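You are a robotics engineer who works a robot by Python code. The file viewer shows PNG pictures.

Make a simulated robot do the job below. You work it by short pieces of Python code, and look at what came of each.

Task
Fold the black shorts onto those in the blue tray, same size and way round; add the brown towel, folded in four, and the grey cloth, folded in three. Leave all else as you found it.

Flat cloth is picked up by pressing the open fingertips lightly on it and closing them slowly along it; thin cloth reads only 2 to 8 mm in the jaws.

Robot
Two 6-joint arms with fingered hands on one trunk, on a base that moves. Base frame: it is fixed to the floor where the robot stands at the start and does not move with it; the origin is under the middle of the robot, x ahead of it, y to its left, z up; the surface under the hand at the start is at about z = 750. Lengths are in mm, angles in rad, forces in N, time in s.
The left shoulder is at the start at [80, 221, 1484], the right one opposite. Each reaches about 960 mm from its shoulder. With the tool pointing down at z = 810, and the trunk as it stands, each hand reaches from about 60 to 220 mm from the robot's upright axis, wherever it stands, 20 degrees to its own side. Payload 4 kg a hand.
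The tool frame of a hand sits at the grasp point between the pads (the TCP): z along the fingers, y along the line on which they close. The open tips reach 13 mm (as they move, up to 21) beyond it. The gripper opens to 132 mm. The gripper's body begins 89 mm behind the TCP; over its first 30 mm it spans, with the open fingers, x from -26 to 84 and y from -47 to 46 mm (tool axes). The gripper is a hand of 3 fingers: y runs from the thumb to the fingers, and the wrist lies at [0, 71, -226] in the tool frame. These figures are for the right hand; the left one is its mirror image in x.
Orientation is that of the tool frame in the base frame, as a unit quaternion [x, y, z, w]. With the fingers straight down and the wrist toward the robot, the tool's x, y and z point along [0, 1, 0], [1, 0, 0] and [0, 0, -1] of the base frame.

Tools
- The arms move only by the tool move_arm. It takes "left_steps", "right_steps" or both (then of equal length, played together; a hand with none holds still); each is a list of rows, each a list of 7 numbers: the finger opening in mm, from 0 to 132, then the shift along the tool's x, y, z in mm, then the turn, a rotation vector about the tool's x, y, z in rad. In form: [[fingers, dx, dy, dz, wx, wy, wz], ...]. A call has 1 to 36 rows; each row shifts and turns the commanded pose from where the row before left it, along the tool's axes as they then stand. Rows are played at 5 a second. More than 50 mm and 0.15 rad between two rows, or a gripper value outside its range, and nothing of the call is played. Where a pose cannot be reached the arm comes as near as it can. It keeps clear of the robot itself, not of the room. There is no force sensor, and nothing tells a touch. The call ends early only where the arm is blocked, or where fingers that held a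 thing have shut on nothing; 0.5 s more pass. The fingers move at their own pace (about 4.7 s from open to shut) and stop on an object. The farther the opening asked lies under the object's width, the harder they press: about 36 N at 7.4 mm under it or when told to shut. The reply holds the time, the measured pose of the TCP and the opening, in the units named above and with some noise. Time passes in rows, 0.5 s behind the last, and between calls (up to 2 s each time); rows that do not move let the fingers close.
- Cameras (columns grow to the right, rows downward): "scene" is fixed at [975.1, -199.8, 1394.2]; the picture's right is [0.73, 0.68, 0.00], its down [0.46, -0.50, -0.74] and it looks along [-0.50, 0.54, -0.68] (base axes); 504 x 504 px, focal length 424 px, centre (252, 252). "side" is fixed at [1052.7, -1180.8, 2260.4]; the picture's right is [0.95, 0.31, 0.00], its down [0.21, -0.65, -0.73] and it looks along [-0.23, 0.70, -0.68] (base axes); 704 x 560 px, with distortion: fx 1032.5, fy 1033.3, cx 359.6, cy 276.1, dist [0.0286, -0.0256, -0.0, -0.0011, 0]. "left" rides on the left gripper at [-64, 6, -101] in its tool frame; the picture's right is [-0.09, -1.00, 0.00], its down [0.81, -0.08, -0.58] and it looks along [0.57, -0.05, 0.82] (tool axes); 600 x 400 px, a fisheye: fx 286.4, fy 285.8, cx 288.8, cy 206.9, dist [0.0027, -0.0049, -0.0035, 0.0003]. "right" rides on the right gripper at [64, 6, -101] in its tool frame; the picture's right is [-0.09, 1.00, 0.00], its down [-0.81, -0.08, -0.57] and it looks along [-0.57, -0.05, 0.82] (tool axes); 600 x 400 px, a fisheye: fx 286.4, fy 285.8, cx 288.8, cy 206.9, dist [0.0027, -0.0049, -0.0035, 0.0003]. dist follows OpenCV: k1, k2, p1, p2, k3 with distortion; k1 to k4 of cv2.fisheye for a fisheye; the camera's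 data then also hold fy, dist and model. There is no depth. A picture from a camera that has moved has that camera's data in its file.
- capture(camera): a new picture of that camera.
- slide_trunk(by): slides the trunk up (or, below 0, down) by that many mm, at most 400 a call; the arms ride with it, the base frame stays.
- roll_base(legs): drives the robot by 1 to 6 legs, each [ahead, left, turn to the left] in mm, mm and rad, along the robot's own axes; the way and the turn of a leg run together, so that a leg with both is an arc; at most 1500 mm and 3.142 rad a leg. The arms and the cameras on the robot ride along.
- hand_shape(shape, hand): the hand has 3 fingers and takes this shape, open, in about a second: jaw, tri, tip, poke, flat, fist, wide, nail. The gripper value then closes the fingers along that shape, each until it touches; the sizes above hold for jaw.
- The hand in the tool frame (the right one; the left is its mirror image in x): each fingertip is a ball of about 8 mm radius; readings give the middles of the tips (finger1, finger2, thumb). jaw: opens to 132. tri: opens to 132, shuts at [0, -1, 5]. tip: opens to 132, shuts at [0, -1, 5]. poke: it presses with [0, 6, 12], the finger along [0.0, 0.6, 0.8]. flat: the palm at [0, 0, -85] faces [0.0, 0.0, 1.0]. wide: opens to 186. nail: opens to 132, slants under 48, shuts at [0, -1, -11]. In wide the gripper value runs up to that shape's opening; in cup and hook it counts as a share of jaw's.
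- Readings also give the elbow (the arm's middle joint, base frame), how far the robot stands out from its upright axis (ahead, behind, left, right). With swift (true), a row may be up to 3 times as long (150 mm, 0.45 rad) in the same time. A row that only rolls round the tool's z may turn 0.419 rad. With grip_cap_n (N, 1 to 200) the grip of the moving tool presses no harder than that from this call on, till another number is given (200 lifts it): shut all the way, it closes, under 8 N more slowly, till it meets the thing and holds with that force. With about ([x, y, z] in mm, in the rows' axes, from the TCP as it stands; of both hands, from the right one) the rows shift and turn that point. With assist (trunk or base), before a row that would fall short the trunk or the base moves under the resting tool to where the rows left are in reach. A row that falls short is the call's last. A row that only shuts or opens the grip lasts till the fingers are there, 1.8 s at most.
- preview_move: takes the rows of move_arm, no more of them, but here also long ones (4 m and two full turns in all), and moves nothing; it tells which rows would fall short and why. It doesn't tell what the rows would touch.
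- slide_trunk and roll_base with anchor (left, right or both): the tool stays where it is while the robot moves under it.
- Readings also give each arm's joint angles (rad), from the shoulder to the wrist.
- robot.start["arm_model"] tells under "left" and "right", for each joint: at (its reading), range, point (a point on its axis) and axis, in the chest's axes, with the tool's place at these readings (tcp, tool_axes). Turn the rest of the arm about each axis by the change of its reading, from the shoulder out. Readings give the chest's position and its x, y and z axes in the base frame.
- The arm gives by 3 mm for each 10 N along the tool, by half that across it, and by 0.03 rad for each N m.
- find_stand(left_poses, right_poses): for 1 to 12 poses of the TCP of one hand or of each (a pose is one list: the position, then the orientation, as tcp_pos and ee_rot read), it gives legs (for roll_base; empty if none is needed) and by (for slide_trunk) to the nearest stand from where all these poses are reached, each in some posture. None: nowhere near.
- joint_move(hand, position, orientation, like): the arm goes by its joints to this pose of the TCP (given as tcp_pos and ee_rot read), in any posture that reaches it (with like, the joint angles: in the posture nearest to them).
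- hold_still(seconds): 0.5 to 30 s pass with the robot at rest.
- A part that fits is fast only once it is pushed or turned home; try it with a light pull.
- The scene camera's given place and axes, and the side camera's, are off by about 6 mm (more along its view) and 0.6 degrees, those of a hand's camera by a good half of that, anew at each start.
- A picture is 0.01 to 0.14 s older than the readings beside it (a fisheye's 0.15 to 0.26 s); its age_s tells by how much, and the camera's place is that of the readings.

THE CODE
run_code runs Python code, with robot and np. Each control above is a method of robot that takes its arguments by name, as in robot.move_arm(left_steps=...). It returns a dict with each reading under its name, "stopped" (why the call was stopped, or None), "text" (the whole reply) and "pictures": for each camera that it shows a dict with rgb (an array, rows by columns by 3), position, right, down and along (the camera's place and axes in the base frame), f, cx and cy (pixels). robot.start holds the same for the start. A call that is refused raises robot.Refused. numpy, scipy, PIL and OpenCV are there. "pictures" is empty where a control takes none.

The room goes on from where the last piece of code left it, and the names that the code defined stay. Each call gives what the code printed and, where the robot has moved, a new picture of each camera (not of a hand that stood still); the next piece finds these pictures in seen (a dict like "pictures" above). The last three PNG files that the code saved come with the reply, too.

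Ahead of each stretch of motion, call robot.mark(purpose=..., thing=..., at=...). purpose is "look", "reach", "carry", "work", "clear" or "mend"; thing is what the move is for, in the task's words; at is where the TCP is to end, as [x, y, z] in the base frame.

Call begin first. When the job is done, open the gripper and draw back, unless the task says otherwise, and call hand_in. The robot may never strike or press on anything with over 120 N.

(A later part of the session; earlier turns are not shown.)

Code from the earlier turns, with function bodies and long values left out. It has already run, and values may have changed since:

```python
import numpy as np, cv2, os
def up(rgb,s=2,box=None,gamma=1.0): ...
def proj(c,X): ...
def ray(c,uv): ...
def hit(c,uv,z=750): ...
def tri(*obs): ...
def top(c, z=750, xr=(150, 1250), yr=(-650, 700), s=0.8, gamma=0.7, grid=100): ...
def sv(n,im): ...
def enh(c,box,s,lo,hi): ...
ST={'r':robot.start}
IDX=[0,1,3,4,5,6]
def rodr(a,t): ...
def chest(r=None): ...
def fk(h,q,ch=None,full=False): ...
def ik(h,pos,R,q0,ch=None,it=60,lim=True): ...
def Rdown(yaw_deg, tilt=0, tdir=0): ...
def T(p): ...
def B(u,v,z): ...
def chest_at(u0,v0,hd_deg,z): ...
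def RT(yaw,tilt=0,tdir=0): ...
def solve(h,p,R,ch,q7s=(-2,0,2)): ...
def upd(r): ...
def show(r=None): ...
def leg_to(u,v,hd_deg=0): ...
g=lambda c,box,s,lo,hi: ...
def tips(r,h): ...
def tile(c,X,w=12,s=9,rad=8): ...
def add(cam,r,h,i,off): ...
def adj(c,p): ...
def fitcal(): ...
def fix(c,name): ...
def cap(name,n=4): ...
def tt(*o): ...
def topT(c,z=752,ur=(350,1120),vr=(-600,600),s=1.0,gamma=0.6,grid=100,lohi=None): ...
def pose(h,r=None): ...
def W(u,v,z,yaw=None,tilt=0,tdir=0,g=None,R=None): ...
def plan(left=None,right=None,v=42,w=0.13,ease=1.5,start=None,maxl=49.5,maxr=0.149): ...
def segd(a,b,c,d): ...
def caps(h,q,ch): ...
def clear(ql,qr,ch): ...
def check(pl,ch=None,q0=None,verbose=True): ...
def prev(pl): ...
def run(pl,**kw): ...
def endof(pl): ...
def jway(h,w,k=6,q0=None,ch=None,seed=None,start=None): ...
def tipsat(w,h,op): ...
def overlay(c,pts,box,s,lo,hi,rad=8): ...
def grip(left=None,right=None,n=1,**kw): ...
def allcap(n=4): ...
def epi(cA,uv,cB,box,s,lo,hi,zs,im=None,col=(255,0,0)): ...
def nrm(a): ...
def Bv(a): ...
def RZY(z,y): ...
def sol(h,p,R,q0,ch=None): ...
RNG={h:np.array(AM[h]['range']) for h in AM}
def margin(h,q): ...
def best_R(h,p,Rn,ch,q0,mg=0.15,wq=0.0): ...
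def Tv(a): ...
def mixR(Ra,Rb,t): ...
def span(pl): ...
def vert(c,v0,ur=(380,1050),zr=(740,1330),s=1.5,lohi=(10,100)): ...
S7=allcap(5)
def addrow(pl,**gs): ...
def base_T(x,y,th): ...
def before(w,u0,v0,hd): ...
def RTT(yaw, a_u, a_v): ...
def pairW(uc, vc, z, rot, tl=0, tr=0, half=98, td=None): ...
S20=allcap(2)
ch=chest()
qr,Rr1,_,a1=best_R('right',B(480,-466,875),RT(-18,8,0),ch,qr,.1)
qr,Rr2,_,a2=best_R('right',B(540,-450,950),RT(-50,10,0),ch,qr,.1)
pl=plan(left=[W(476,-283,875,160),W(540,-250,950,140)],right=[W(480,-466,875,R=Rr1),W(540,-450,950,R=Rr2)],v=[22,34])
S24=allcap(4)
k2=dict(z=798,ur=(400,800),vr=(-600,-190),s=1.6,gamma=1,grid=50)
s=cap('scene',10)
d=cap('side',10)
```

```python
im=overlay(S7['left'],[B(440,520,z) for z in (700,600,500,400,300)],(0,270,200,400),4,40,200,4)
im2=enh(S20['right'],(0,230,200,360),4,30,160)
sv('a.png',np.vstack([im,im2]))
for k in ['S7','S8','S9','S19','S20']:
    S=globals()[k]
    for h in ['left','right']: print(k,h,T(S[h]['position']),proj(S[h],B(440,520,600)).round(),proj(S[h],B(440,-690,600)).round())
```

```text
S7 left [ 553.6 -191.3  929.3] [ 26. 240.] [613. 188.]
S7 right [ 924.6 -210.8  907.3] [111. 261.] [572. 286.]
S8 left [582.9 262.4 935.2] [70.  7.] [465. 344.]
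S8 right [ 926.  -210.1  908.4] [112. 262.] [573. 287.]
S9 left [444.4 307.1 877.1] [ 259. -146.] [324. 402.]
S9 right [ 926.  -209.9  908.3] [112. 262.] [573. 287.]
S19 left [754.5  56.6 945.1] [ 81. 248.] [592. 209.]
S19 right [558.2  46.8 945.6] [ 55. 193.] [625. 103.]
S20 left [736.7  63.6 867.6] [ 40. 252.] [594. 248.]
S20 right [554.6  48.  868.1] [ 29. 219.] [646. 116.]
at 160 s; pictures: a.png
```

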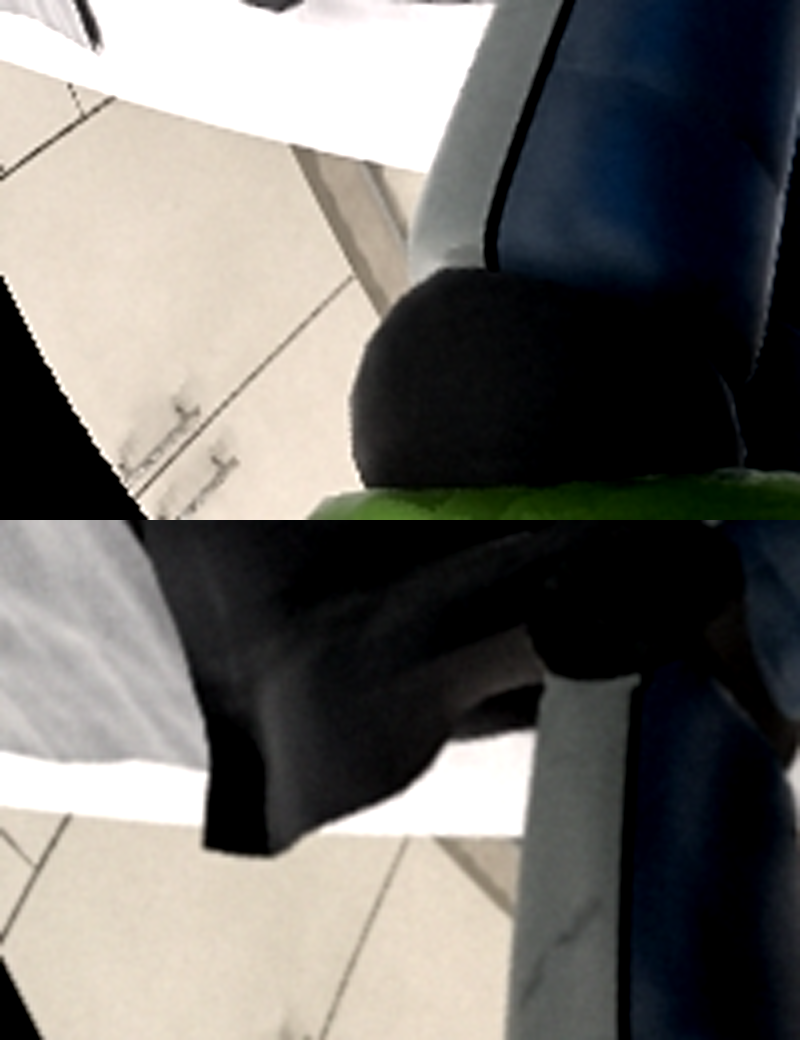

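```python
stand=(290,130,0); dz=1499.8-1285
gl=W(752,528,840+dz,158,g=30); gr=W(903,316,840+dz,-116,g=30)
eL=before(gl,*stand); eR=before(gr,*stand); print(T(eL[0]),T(eR[0]))
wl=jway('left',eL); wr=jway('right',eR)
print([T(w[0]).round().tolist() for w in wl]); print([T(w[0]).round().tolist() for w in wr])
pl=plan(left=wl,right=wr); q=check(pl); prev(pl); print(q)
ch=chest_at(*stand,1285)
for h,w in [('left',W(752,528,765,158)),('right',W(903,316,765,-116))]: print(sol(h,w[0],w[1],q[h],ch))
```

```text
[ 297.6  153.1 1054.8] [ 543.4   67.5 1054.8]
[[507.0, -192.0, 941.0], [498.0, -110.0, 964.0], [471.0, -30.0, 987.0], [428.0, 42.0, 1010.0], [369.0, 104.0, 1032.0], [298.0, 153.0, 1055.0]]
[[562.0, -416.0, 895.0], [611.0, -344.0, 895.0], [638.0, -253.0, 911.0], [637.0, -148.0, 943.0], [606.0, -38.0, 991.0], [543.0, 67.0, 1055.0]]
left rows 17 bad [] 
   qmin [-0.68 -0.08  1.82  0.33 -1.67  2.37] qmax [ 0.57  0.08  2.05  0.56 -1.12  2.62] maxstep 0.1 elbow z 1124
right rows 17 bad [] 
   qmin [-0.6  -0.52  1.11  0.35 -1.89  1.05] qmax [ 0.22  0.7   2.17  0.53 -1.2   2.6 ] maxstep 0.13 elbow z 1123
arm-arm clearance 74 at 0
every row is in reach
left fingertips at the last pose, as now bent (base frame): [[246.0, 193.0, 1051.0], [254.0, 171.0, 1050.0], [298.0, 200.0, 1051.0]]
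right fingertips at the last pose, as now bent (base frame): [[548.0, 117.0, 1049.0], [525.0, 110.0, 1049.0], [520.0, 168.0, 1050.0]]
{'left': array([ 0.57214575,  0.08432583,  0.        ,  2.04531022,  0.5564279 ,
       -1.66543322,  2.3734416 ]), 'right': array([-0.5998594 ,  0.69588458,  0.        ,  1.10908949,  0.34725137,
       -1.19892753,  2.60035615])}
[ 0.57963412  0.0063265   0.          1.90458252  0.55842088 -1.48329749
  2.25271171]
[-0.6046323   0.67579519  0.          0.92541588  0.38221209 -1.00738114
  2.52344194]
at 160 s; pictures: scene, side
```

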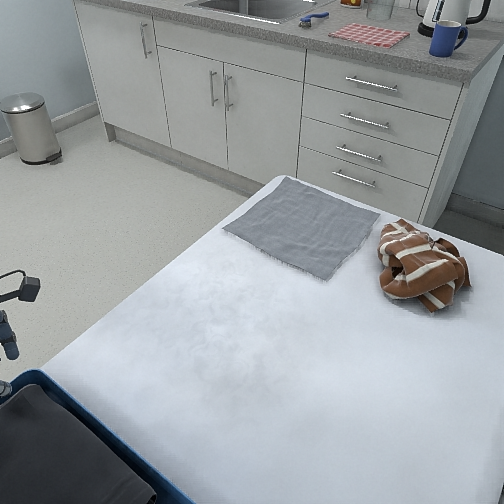

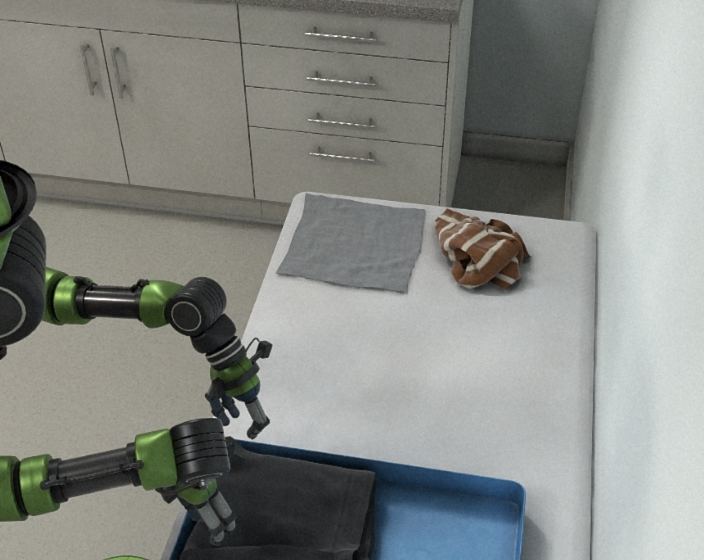

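```python
show()
print(stand)
```

```text
<lambda> (c, box, s, lo, hi)
t 160.3 stopped None base [208.3, -414.6, 0.751] chest z 1499.8
  left uvz [ 498.3 -272.2  918.9] grip 35.2 y [-0.86  0.51 -0.  ] z [ 0.  0. -1.] q [-0.69 -0.09  0.    1.83  0.32 -1.12  2.63]
  right uvz [ 497.8 -462.6  912.4] grip 39.4 y [ 0.83 -0.54  0.13] z [ 0.16  0.   -0.99] q [ 0.24 -0.52  0.    2.17  0.53 -1.89  1.03]
(290, 130, 0)
at 160 s; pictures: none, as the robot has not moved
```

```python
sc=cap('scene',6); sd=cap('side',6)
sv('a.png',enh(sc,(0,0,504,504),2,0,255))
sv('b.png',enh(sd,(0,0,704,560),1.6,0,255))
```

```text
at 160 s; pictures: a.png, b.png
```

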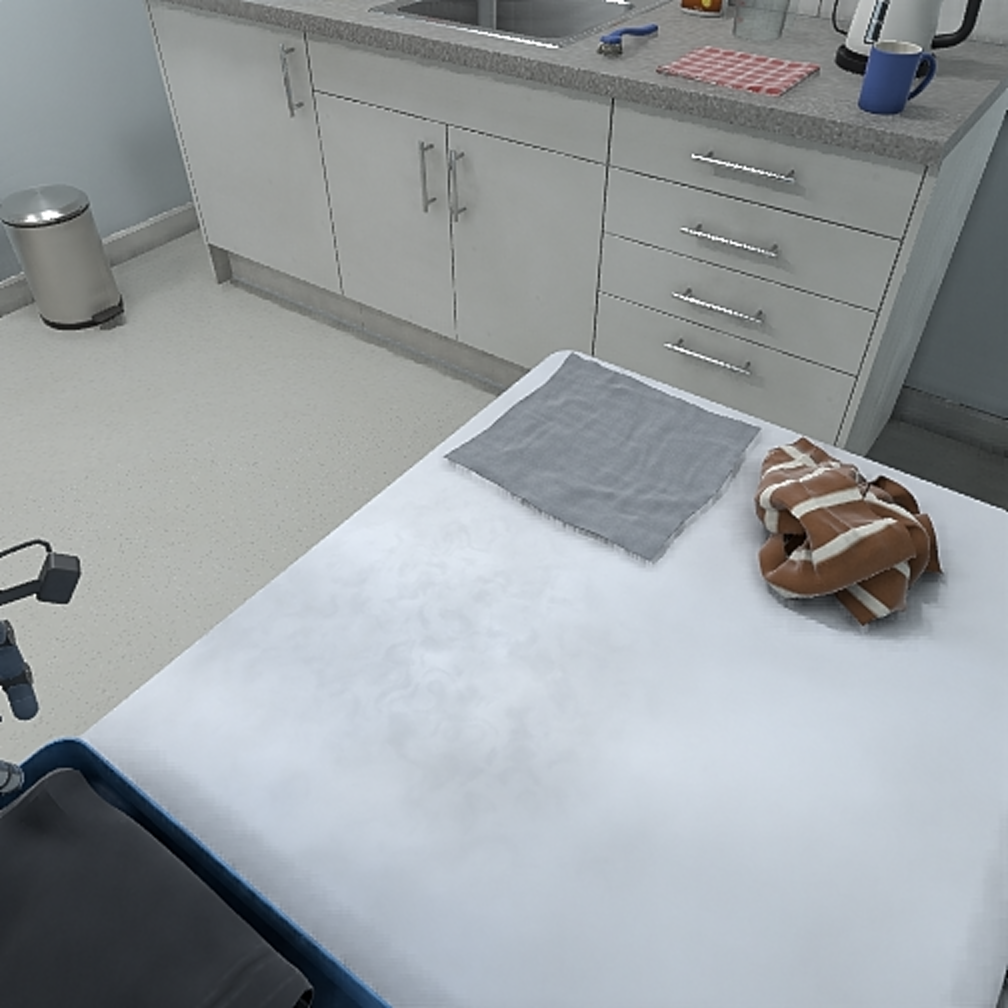

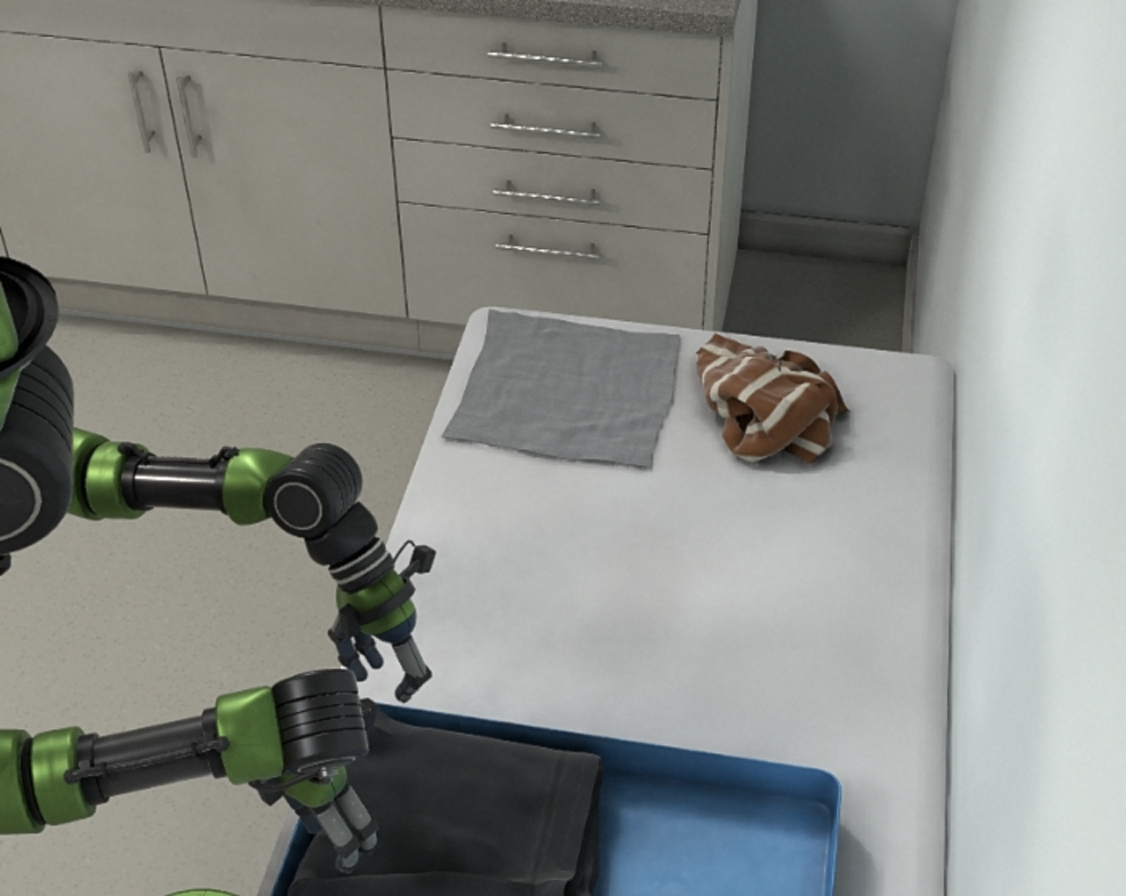

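```python
q=check(pl); prev(pl)
print(leg_to(*stand))
print({k:v for k,v in ST['r'].items() if 'stand' in k or 'out' in k})
for h in pl: print(h,[T(p).round().tolist() for p in pl[h]['P'][::3]], T(pl[h]['P'][-1]).round())
sv('a.png',enh(sc,(360,200,490,330),7,0,230))
sv('b.png',enh(sd,(420,190,550,310),7,0,220))
```

```text
left rows 17 bad [] 
   qmin [-0.68 -0.08  1.82  0.33 -1.67  2.37] qmax [ 0.57  0.08  2.05  0.56 -1.12  2.62] maxstep 0.1 elbow z 1124
right rows 17 bad [] 
   qmin [-0.6  -0.52  1.11  0.35 -1.89  1.05] qmax [ 0.22  0.7   2.17  0.53 -1.2   2.6 ] maxstep 0.13 elbow z 1123
arm-arm clearance 74 at 0
every row is in reach
left fingertips at the last pose, as now bent (base frame): [[246.0, 193.0, 1051.0], [254.0, 171.0, 1050.0], [298.0, 200.0, 1051.0]]
right fingertips at the last pose, as now bent (base frame): [[548.0, 117.0, 1049.0], [525.0, 110.0, 1049.0], [520.0, 168.0, 1050.0]]
[310.04735993054624, 507.7407029392285, -0.6166096475964367]
{'right hand out of reach, approached as far as the arm can': "row 6 (row 6: the arm would meet the robot's body; short by 7.0 mm and 0.035 rad)", "left joints allow a turn about the tool's z of": [1.571, -0.175], "right joints allow a turn about the tool's z of": [0.0, -0.175], 'stands out': [460.0, 290.0, 320.0, 320.0]}
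left [[498.0, -272.0, 919.0], [507.0, -181.0, 944.0], [487.0, -70.0, 976.0], [444.0, 20.0, 1002.0], [388.0, 87.0, 1026.0], [326.0, 136.0, 1046.0]] [ 298.  153. 1055.]
right [[498.0, -463.0, 912.0], [569.0, -408.0, 895.0], [626.0, -301.0, 900.0], [639.0, -183.0, 931.0], [618.0, -71.0, 975.0], [572.0, 28.0, 1028.0]] [ 543.   67. 1055.]
at 160 s; pictures: scene, side, a.png, b.png
```

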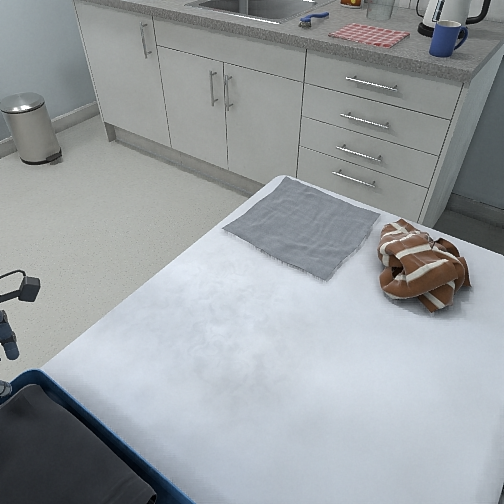

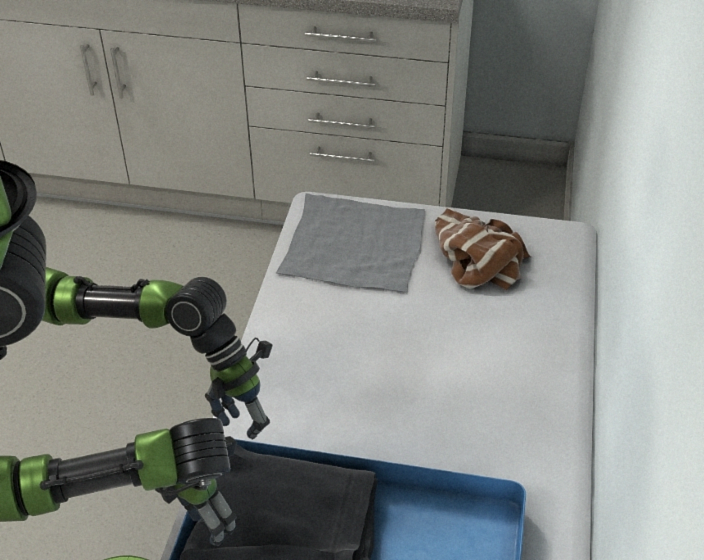

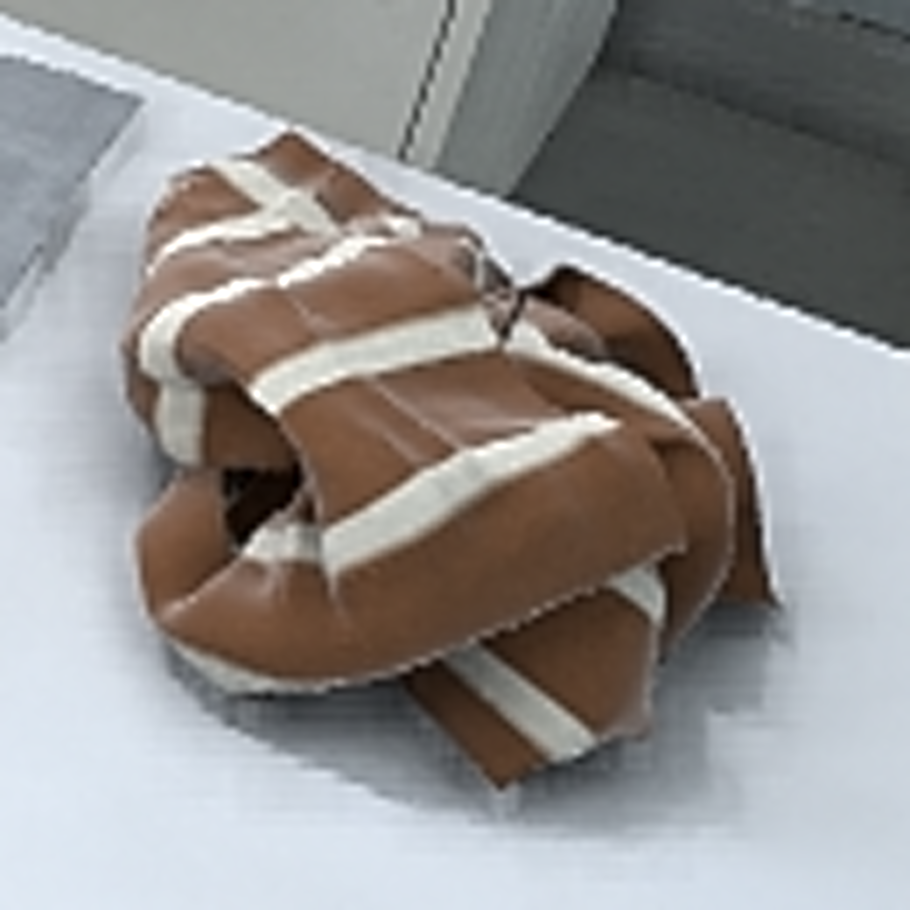

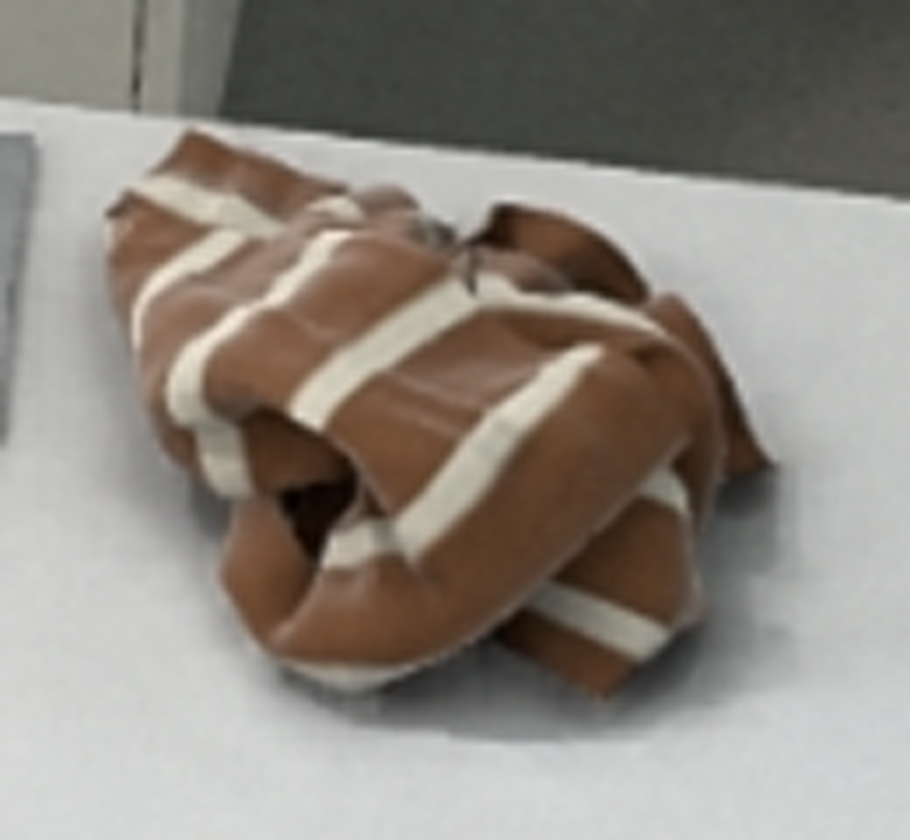

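```python
robot.mark(purpose='reach',thing='brown towel',at=B(752,528,840).tolist())
r=run(pl)
e=max(np.linalg.norm(pose(h)[0]-pl[h]['P'][-1]) for h in pl)
if e<10:
    r=upd(robot.roll_base(legs=[leg_to(*stand)])); show(); print(r['text'][:300])
    print(T(np.r_[r['robot x, y, heading'][:2],0]))
```

```text
t 164.9 stopped None base [208.3, -414.5, 0.751] chest z 1499.8
  left uvz [ 296.6  153.1 1055.6] grip 30.6 y [-0.97 -0.23  0.  ] z [-0. -0. -1.] q [ 0.57  0.07  0.    2.07  0.56 -1.68  2.38]
  right uvz [ 542.7   68.7 1053.6] grip 29.7 y [ 0.17 -0.99  0.  ] z [ 0. -0. -1.] q [-0.6   0.68  0.    1.15  0.34 -1.22  2.6 ]
  err left [-1.   0.   0.8] 0.005 tips [[-12.2, 23.3, 5.1], [11.6, 22.4, 4.4], [-0.1, -23.5, 3.3]]
  err right [-0.7  1.3 -1.2] 0.006 tips [[12.0, 23.7, 5.1], [-13.0, 22.6, 5.4], [-0.2, -24.1, 4.4]]
t 168.4 stopped None base [262.6, 170.2, 0.14] chest z 1499.8
  left uvz [ 740.5  534.9 1056.5] grip 30.6 y [-0.93  0.37  0.  ] z [-0.  0. -1.] q [ 0.57  0.07  0.    2.08  0.56 -1.68  2.38]
  right uvz [ 894.1  324.4 1055.3] grip 29.7 y [-0.43 -0.9  -0.  ] z [ 0. -0. -1.] q [-0.6   0.67  0.    1.16  0.34 -1.22  2.61]
clock: 168.4
left_tcp_pos: [662.2, 629.3, 1056.5]
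left_ee_rot: [-0.616, 0.787, 0.001, 0.0]
left_grip_width: 30.6
left_shape: jaw
left_fingertips: [[-12.2, 23.3, 5.1], [11.6, 22.4, 4.4], [-0.1, -23.5, 3.3]]
left_joint angles: [0.574, 0.068, 0.0, 2.079, 0.555, -1.677, 2.379]
left_elbow: [360.0, 444.0,
[283.  133.5   0. ]
at 168 s; pictures: scene, right, left, side
```

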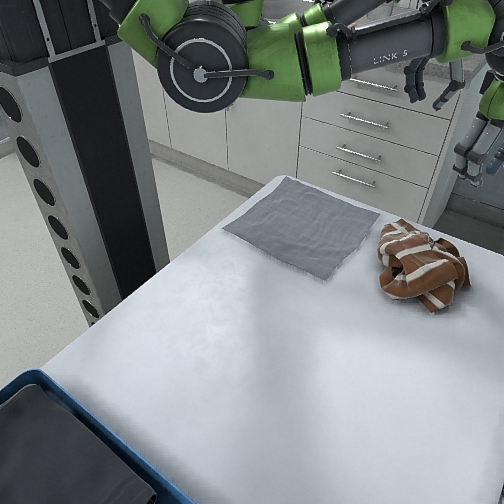

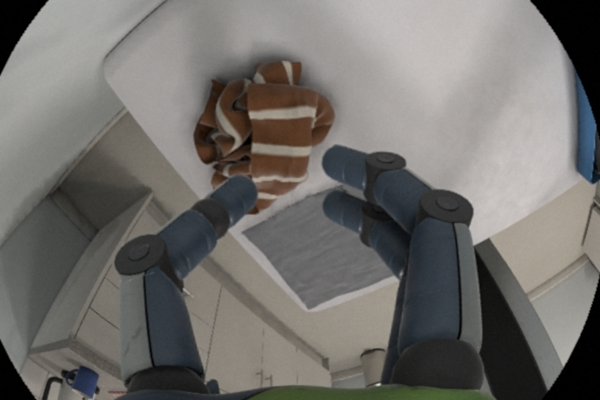

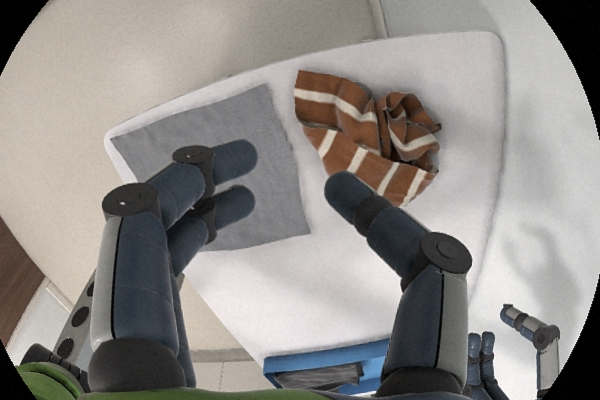

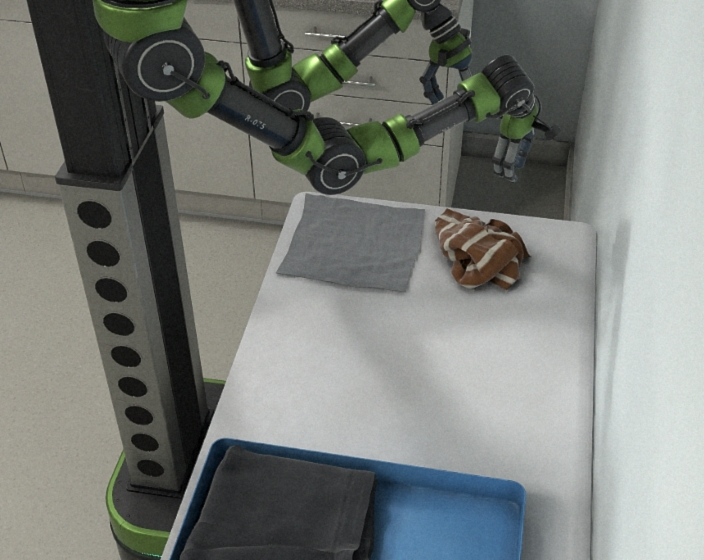

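```python
H1=allcap(8)
sv('a.png',enh(H1['left'],(275,50,465,230),5,0,200))
sv('b.png',enh(H1['right'],(175,45,355,225),5,0,170))
sv('c.png',np.hstack([topT(H1[k],770,(700,1000),(260,580),2.2,0.8,50) for k in ['left','right']]))
```

```text
at 168 s; pictures: a.png, b.png, c.png
```

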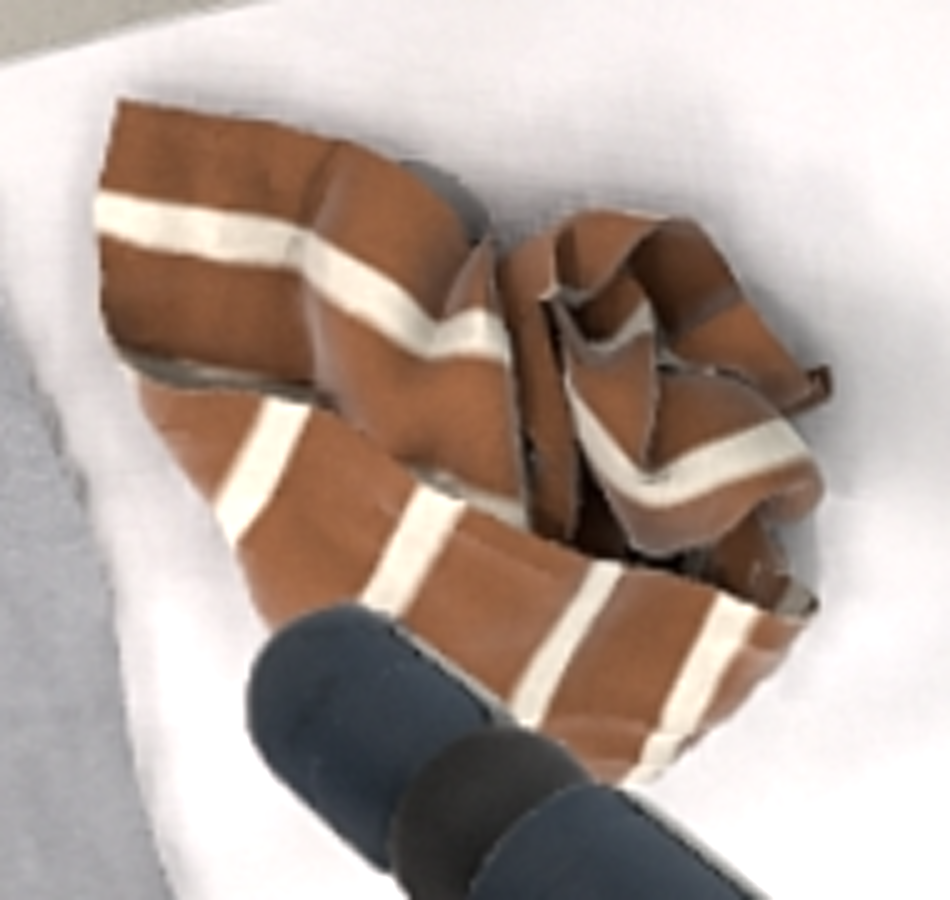

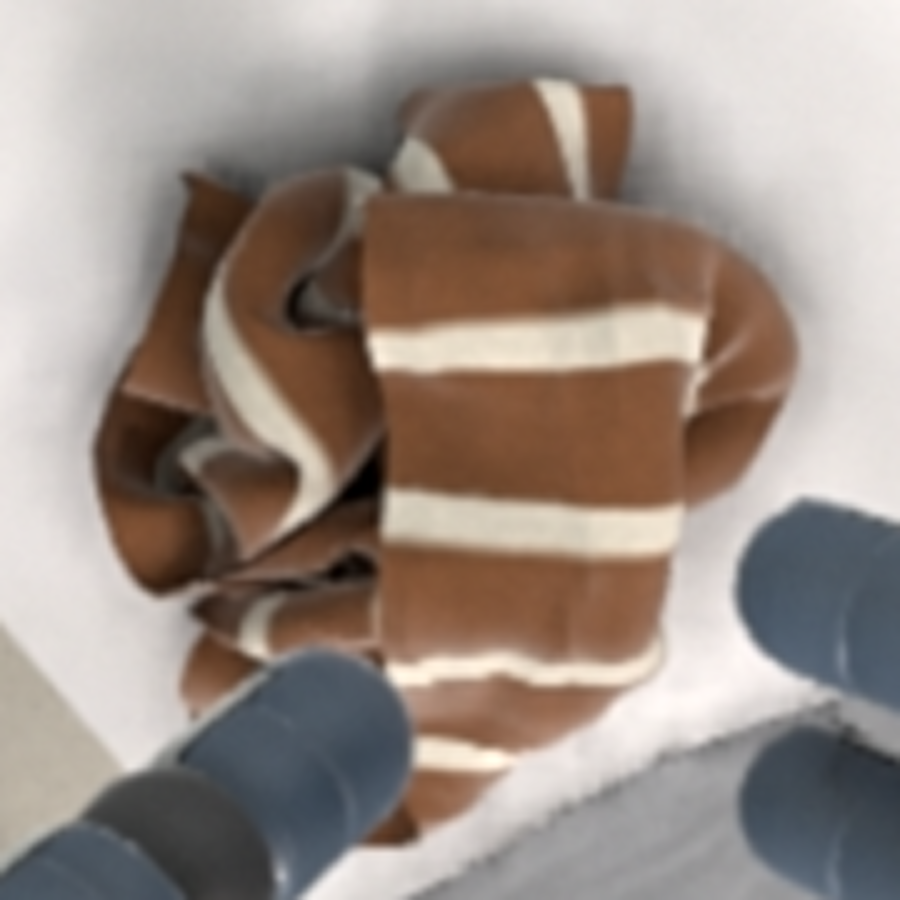

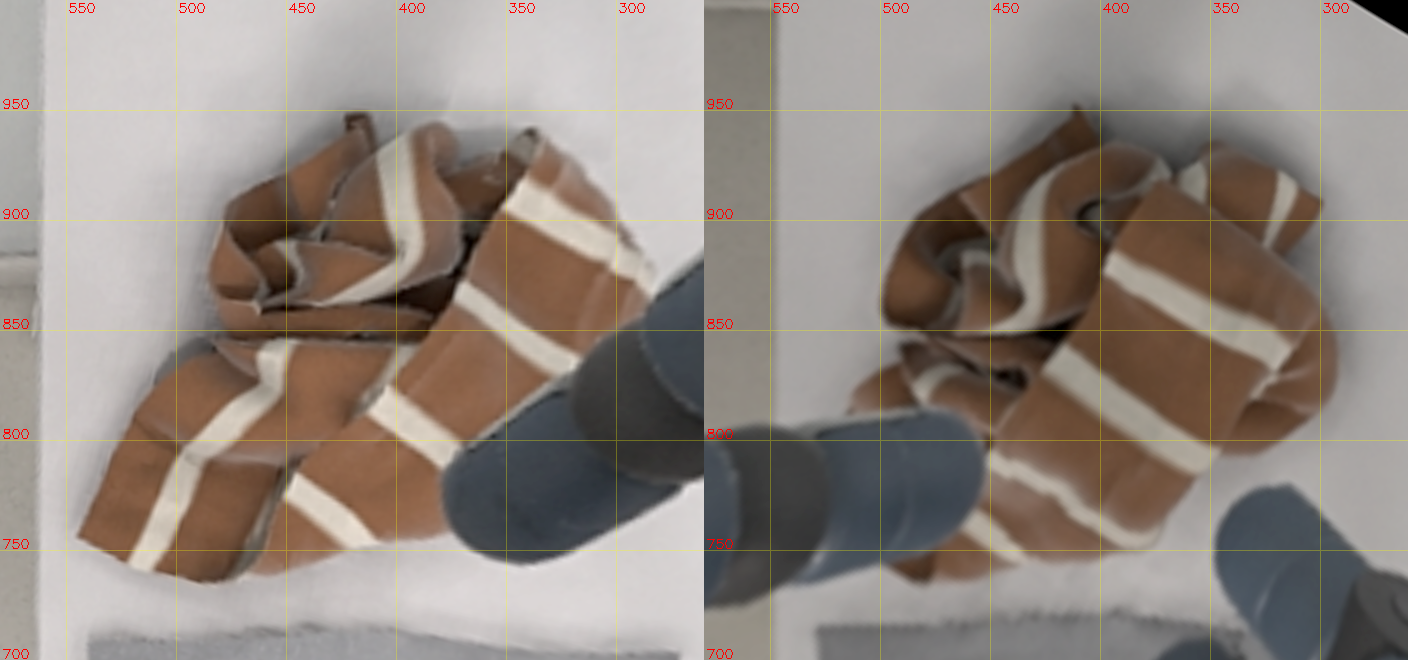

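```python
def px(box,s,x,y): return np.array([box[0]+(x+.5)/s-.5, box[1]+(y+.5)/s-.5])
L=lambda x,y:(H1['left'],px((275,50),5,x,y)); Rr=lambda x,y:(H1['right'],px((175,45),5,x,y))
S=lambda x,y:(sc,px((360,200),7,x,y)); D=lambda x,y:(sd,px((420,190),7,x,y))
print('C1',tt(L(120,98),S(288,130),D(190,130)))
print('C1 stripe',tt(L(96,210),S(205,168),D(135,185)))
print('C2',tt(Rr(632,86),S(502,790),D(603,698)))
print('C2 stripe',tt(Rr(556,79),S(585,752),D(655,652)))
print('C3',tt(Rr(180,175),L(830,368),S(778,603),D(775,465)))
print('s6',tt(Rr(370,350),L(738,600),S(610,420),D(597,350)))
print('s5',tt(Rr(385,513),L(605,565),S(490,322),D(472,290)))
print('s4',tt(Rr(388,673),L(443,492),S(378,240),D(335,232)))
print('s3',tt(L(290,402),S(290,210),D(232,232)))
for h in ['left','right']: print(h,T(H1[h]['position']))
```

```text
C1 (array([756.2, 544.2, 761. ]), array([0.3, 0.7, 0.4]))
C1 stripe (array([740.8, 514.4, 757.8]), array([0.7, 2.6, 2.1]))
C2 (array([909.8, 297.7, 760.3]), array([2.6, 2.3, 0.4]))
C2 stripe (array([923.4, 313.6, 768.8]), array([3.6, 3.2, 1.3]))
C3 (array([954.5, 416.4, 757.1]), array([1.5, 0.7, 0.4, 0.7]))
s6 (array([893.5, 382.3, 824.3]), array([2.2, 2.7, 2.4, 2.5]))
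s5 (array([854.1, 403.3, 824.6]), array([0.7, 2.5, 1. , 2. ]))
s4 (array([812.3, 431.8, 817.2]), array([0.6, 0.6, 1.6, 1. ]))
s3 (array([779.4, 457.7, 793.7]), array([0.6, 2.2, 1.7]))
left [ 759.1  597.4 1157.4]
right [ 949.9  291.4 1156.1]
at 168 s; pictures: none, as the robot has not moved
```

```python
c0,Rc=chest()
for cz in [1340,1320,1300,1285,1270]:
    ch=(np.r_[c0[:2],cz],Rc); o=[]
    for h,w in [('left',W(756,527,765,156)),('right',W(900,311,765,-122)),('right',W(905,305,765,-122))]:
        q=sol(h,w[0],w[1],ST['r'][h+'_joint angles'],ch); o.append(None if q is None else (q[IDX].round(2).tolist(),round(fk(h,q,ch,True)[2][2][2])))
    print(cz,o)
print(RNG['right'])
```

```text
1340 [([0.54, 0.01, 1.74, 0.57, -1.35, 2.16], 966), ([-0.59, 0.69, 0.73, 0.37, -0.81, 2.55], 1076), ([-0.58, 0.7, 0.73, 0.38, -0.81, 2.54], 1077)]
1320 [([0.54, 0.02, 1.79, 0.57, -1.39, 2.2], 947), ([-0.59, 0.67, 0.83, 0.34, -0.88, 2.59], 1051), ([-0.58, 0.68, 0.82, 0.35, -0.88, 2.57], 1052)]
1300 [([0.54, 0.03, 1.84, 0.56, -1.44, 2.23], 927), ([-0.59, 0.66, 0.91, 0.33, -0.95, 2.62], 1028), ([-0.58, 0.66, 0.9, 0.34, -0.95, 2.6], 1029)]
1285 [([0.54, 0.04, 1.87, 0.56, -1.48, 2.25], 912), ([-0.59, 0.66, 0.96, 0.32, -0.99, 2.64], 1011), ([-0.58, 0.66, 0.96, 0.33, -0.99, 2.62], 1012)]
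1270 [([0.54, 0.05, 1.91, 0.56, -1.52, 2.27], 898), ([-0.59, 0.65, 1.01, 0.31, -1.03, 2.65], 996), ([-0.58, 0.66, 1.01, 0.32, -1.04, 2.64], 997)]
[[-1.8675   1.8675 ]
 [-1.15192  2.16421]
 [ 0.       0.     ]
 [ 0.03491  2.56563]
 [-2.86234  2.86234]
 [-2.00713  2.00713]
 [-3.00197  3.00197]]
at 168 s; pictures: none, as the robot has not moved
```

```python
r=upd(robot.slide_trunk(by=-180)); show()
H2=allcap(8)
sv('a.png',enh(H2['left'],(150,0,550,330),2.6,0,200))
sv('b.png',enh(H2['right'],(80,0,480,330),2.6,0,170))
sv('c.png',np.hstack([topT(H2[k],761,(700,1000),(260,580),2.2,0.8,50) for k in ['left','right']]))
```

```text
t 171.0 stopped None base [262.7, 170.5, 0.14] chest z 1319.6
  left uvz [742.2 537.2 875.9] grip 30.6 y [-0.93  0.37  0.  ] z [-0.  0. -1.] q [ 0.57  0.07  0.    2.08  0.56 -1.68  2.38]
  right uvz [895.9 326.9 875.2] grip 29.7 y [-0.43 -0.9   0.  ] z [ 0. -0. -1.] q [-0.6   0.68  0.    1.15  0.34 -1.22  2.61]
at 171 s; pictures: scene, right, left, side, a.png, b.png, c.png
```

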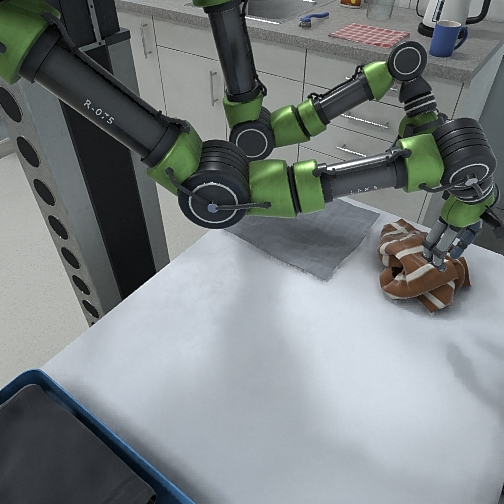

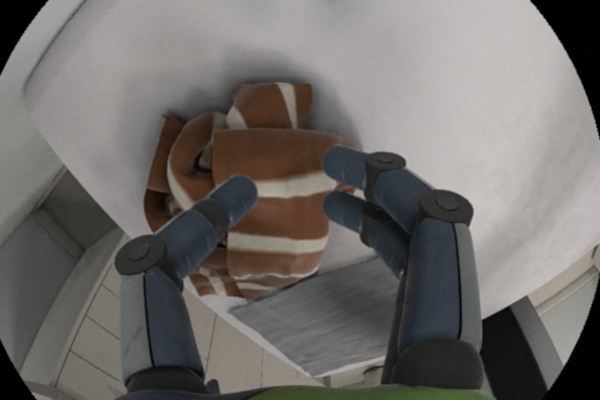

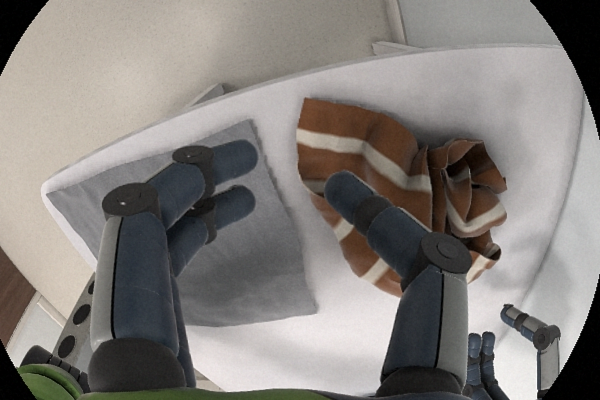

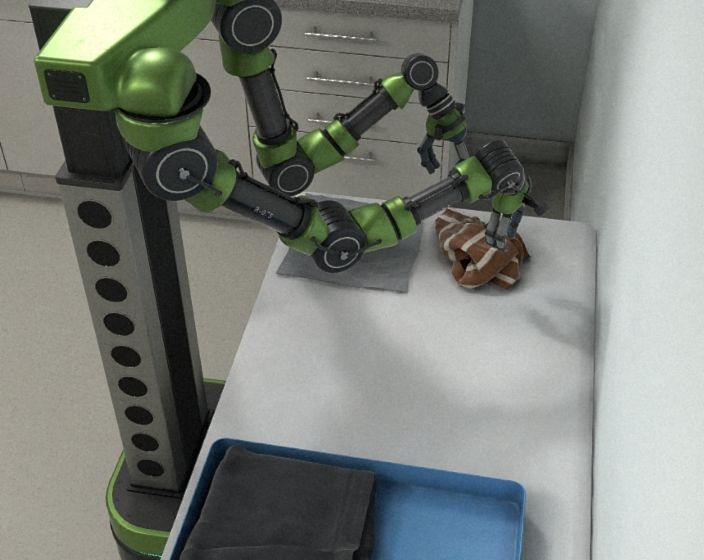

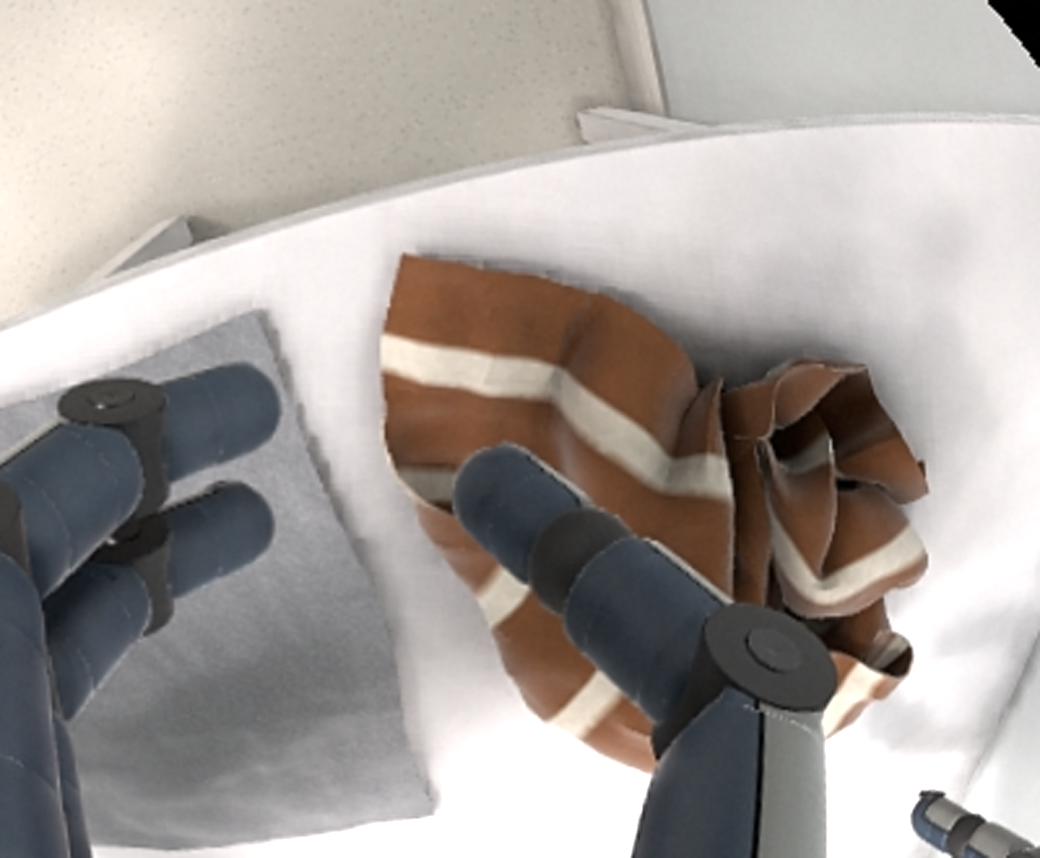

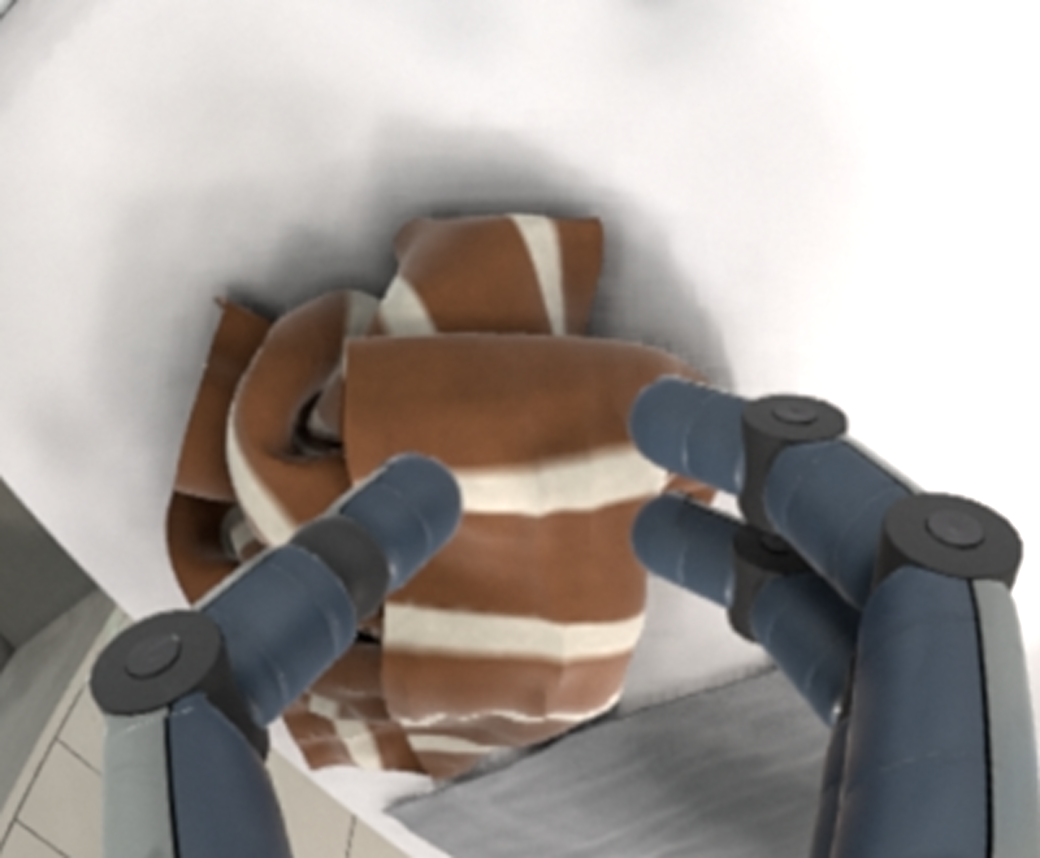

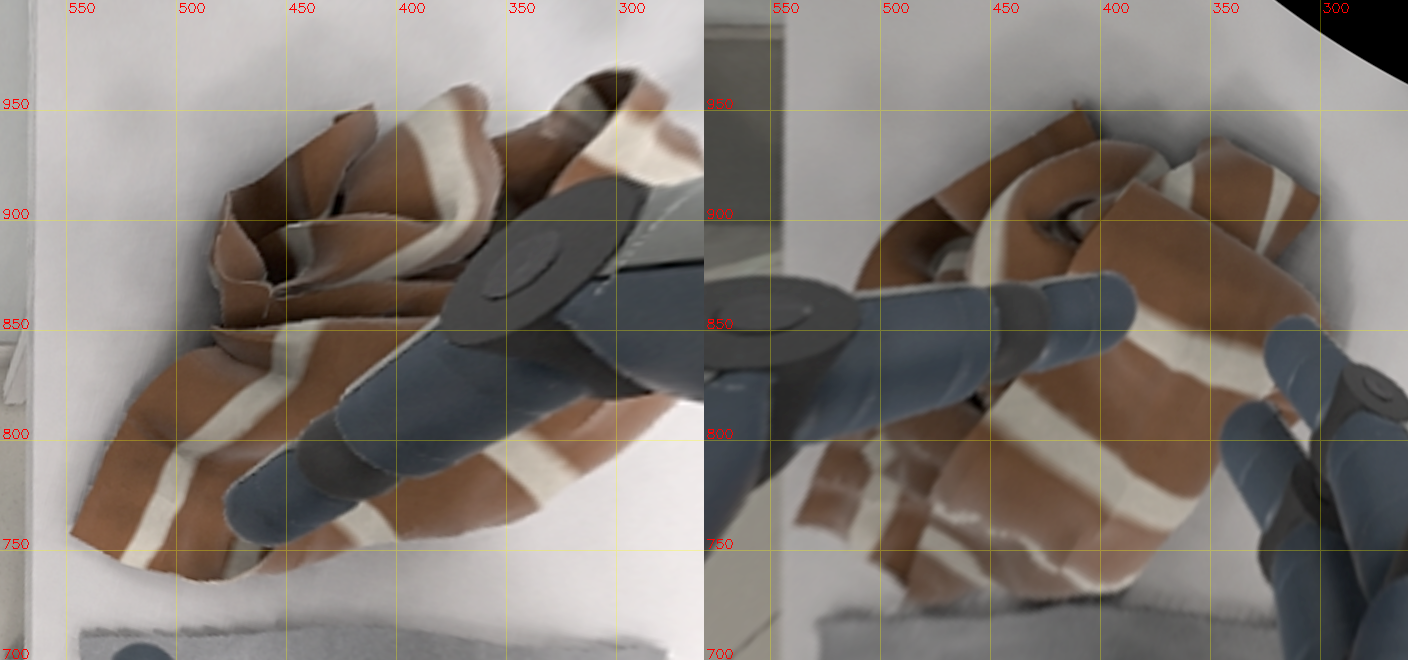

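```python
wl=W(756,529,765,155,g=30); wr=W(900,313,765,-127,g=30)
sv('a.png',overlay(H2['left'],tipsat(wl,'left',30),(240,60,400,200),5,0,200))
sv('b.png',overlay(H2['right'],tipsat(wr,'right',30),(210,50,370,190),5,0,170))
sv('c.png',overlay(sc,np.vstack([tipsat(wl,'left',30),tipsat(wr,'right',30)]),(360,200,490,330),7,0,230))
pl=plan(left=[W(754,530,820,155),wl],right=[W(903,312,830,-127),W(901,312,790,-127),wr][0::2],v=[35,22])
check(pl); prev(pl)
```

```text
left rows 7 bad [] 
   qmin [ 0.54  0.02  1.79  0.55 -1.67  2.18] qmax [ 0.57  0.08  2.06  0.57 -1.41  2.38] maxstep 0.07 elbow z 946
right rows 7 bad [] 
   qmin [-0.6   0.65  0.86  0.24 -1.21  2.6 ] qmax [-0.59  0.69  1.13  0.34 -0.86  2.77] maxstep 0.08 elbow z 1044
arm-arm clearance 170 at 7
every row is in reach
left fingertips at the last pose, as now bent (base frame): [[660.0, 643.0, 759.0], [653.0, 620.0, 759.0], [701.0, 617.0, 760.0]]
right fingertips at the last pose, as now bent (base frame): [[849.0, 404.0, 759.0], [828.0, 416.0, 759.0], [861.0, 451.0, 760.0]]
at 171 s; pictures: scene, side, a.png, b.png, c.png
```

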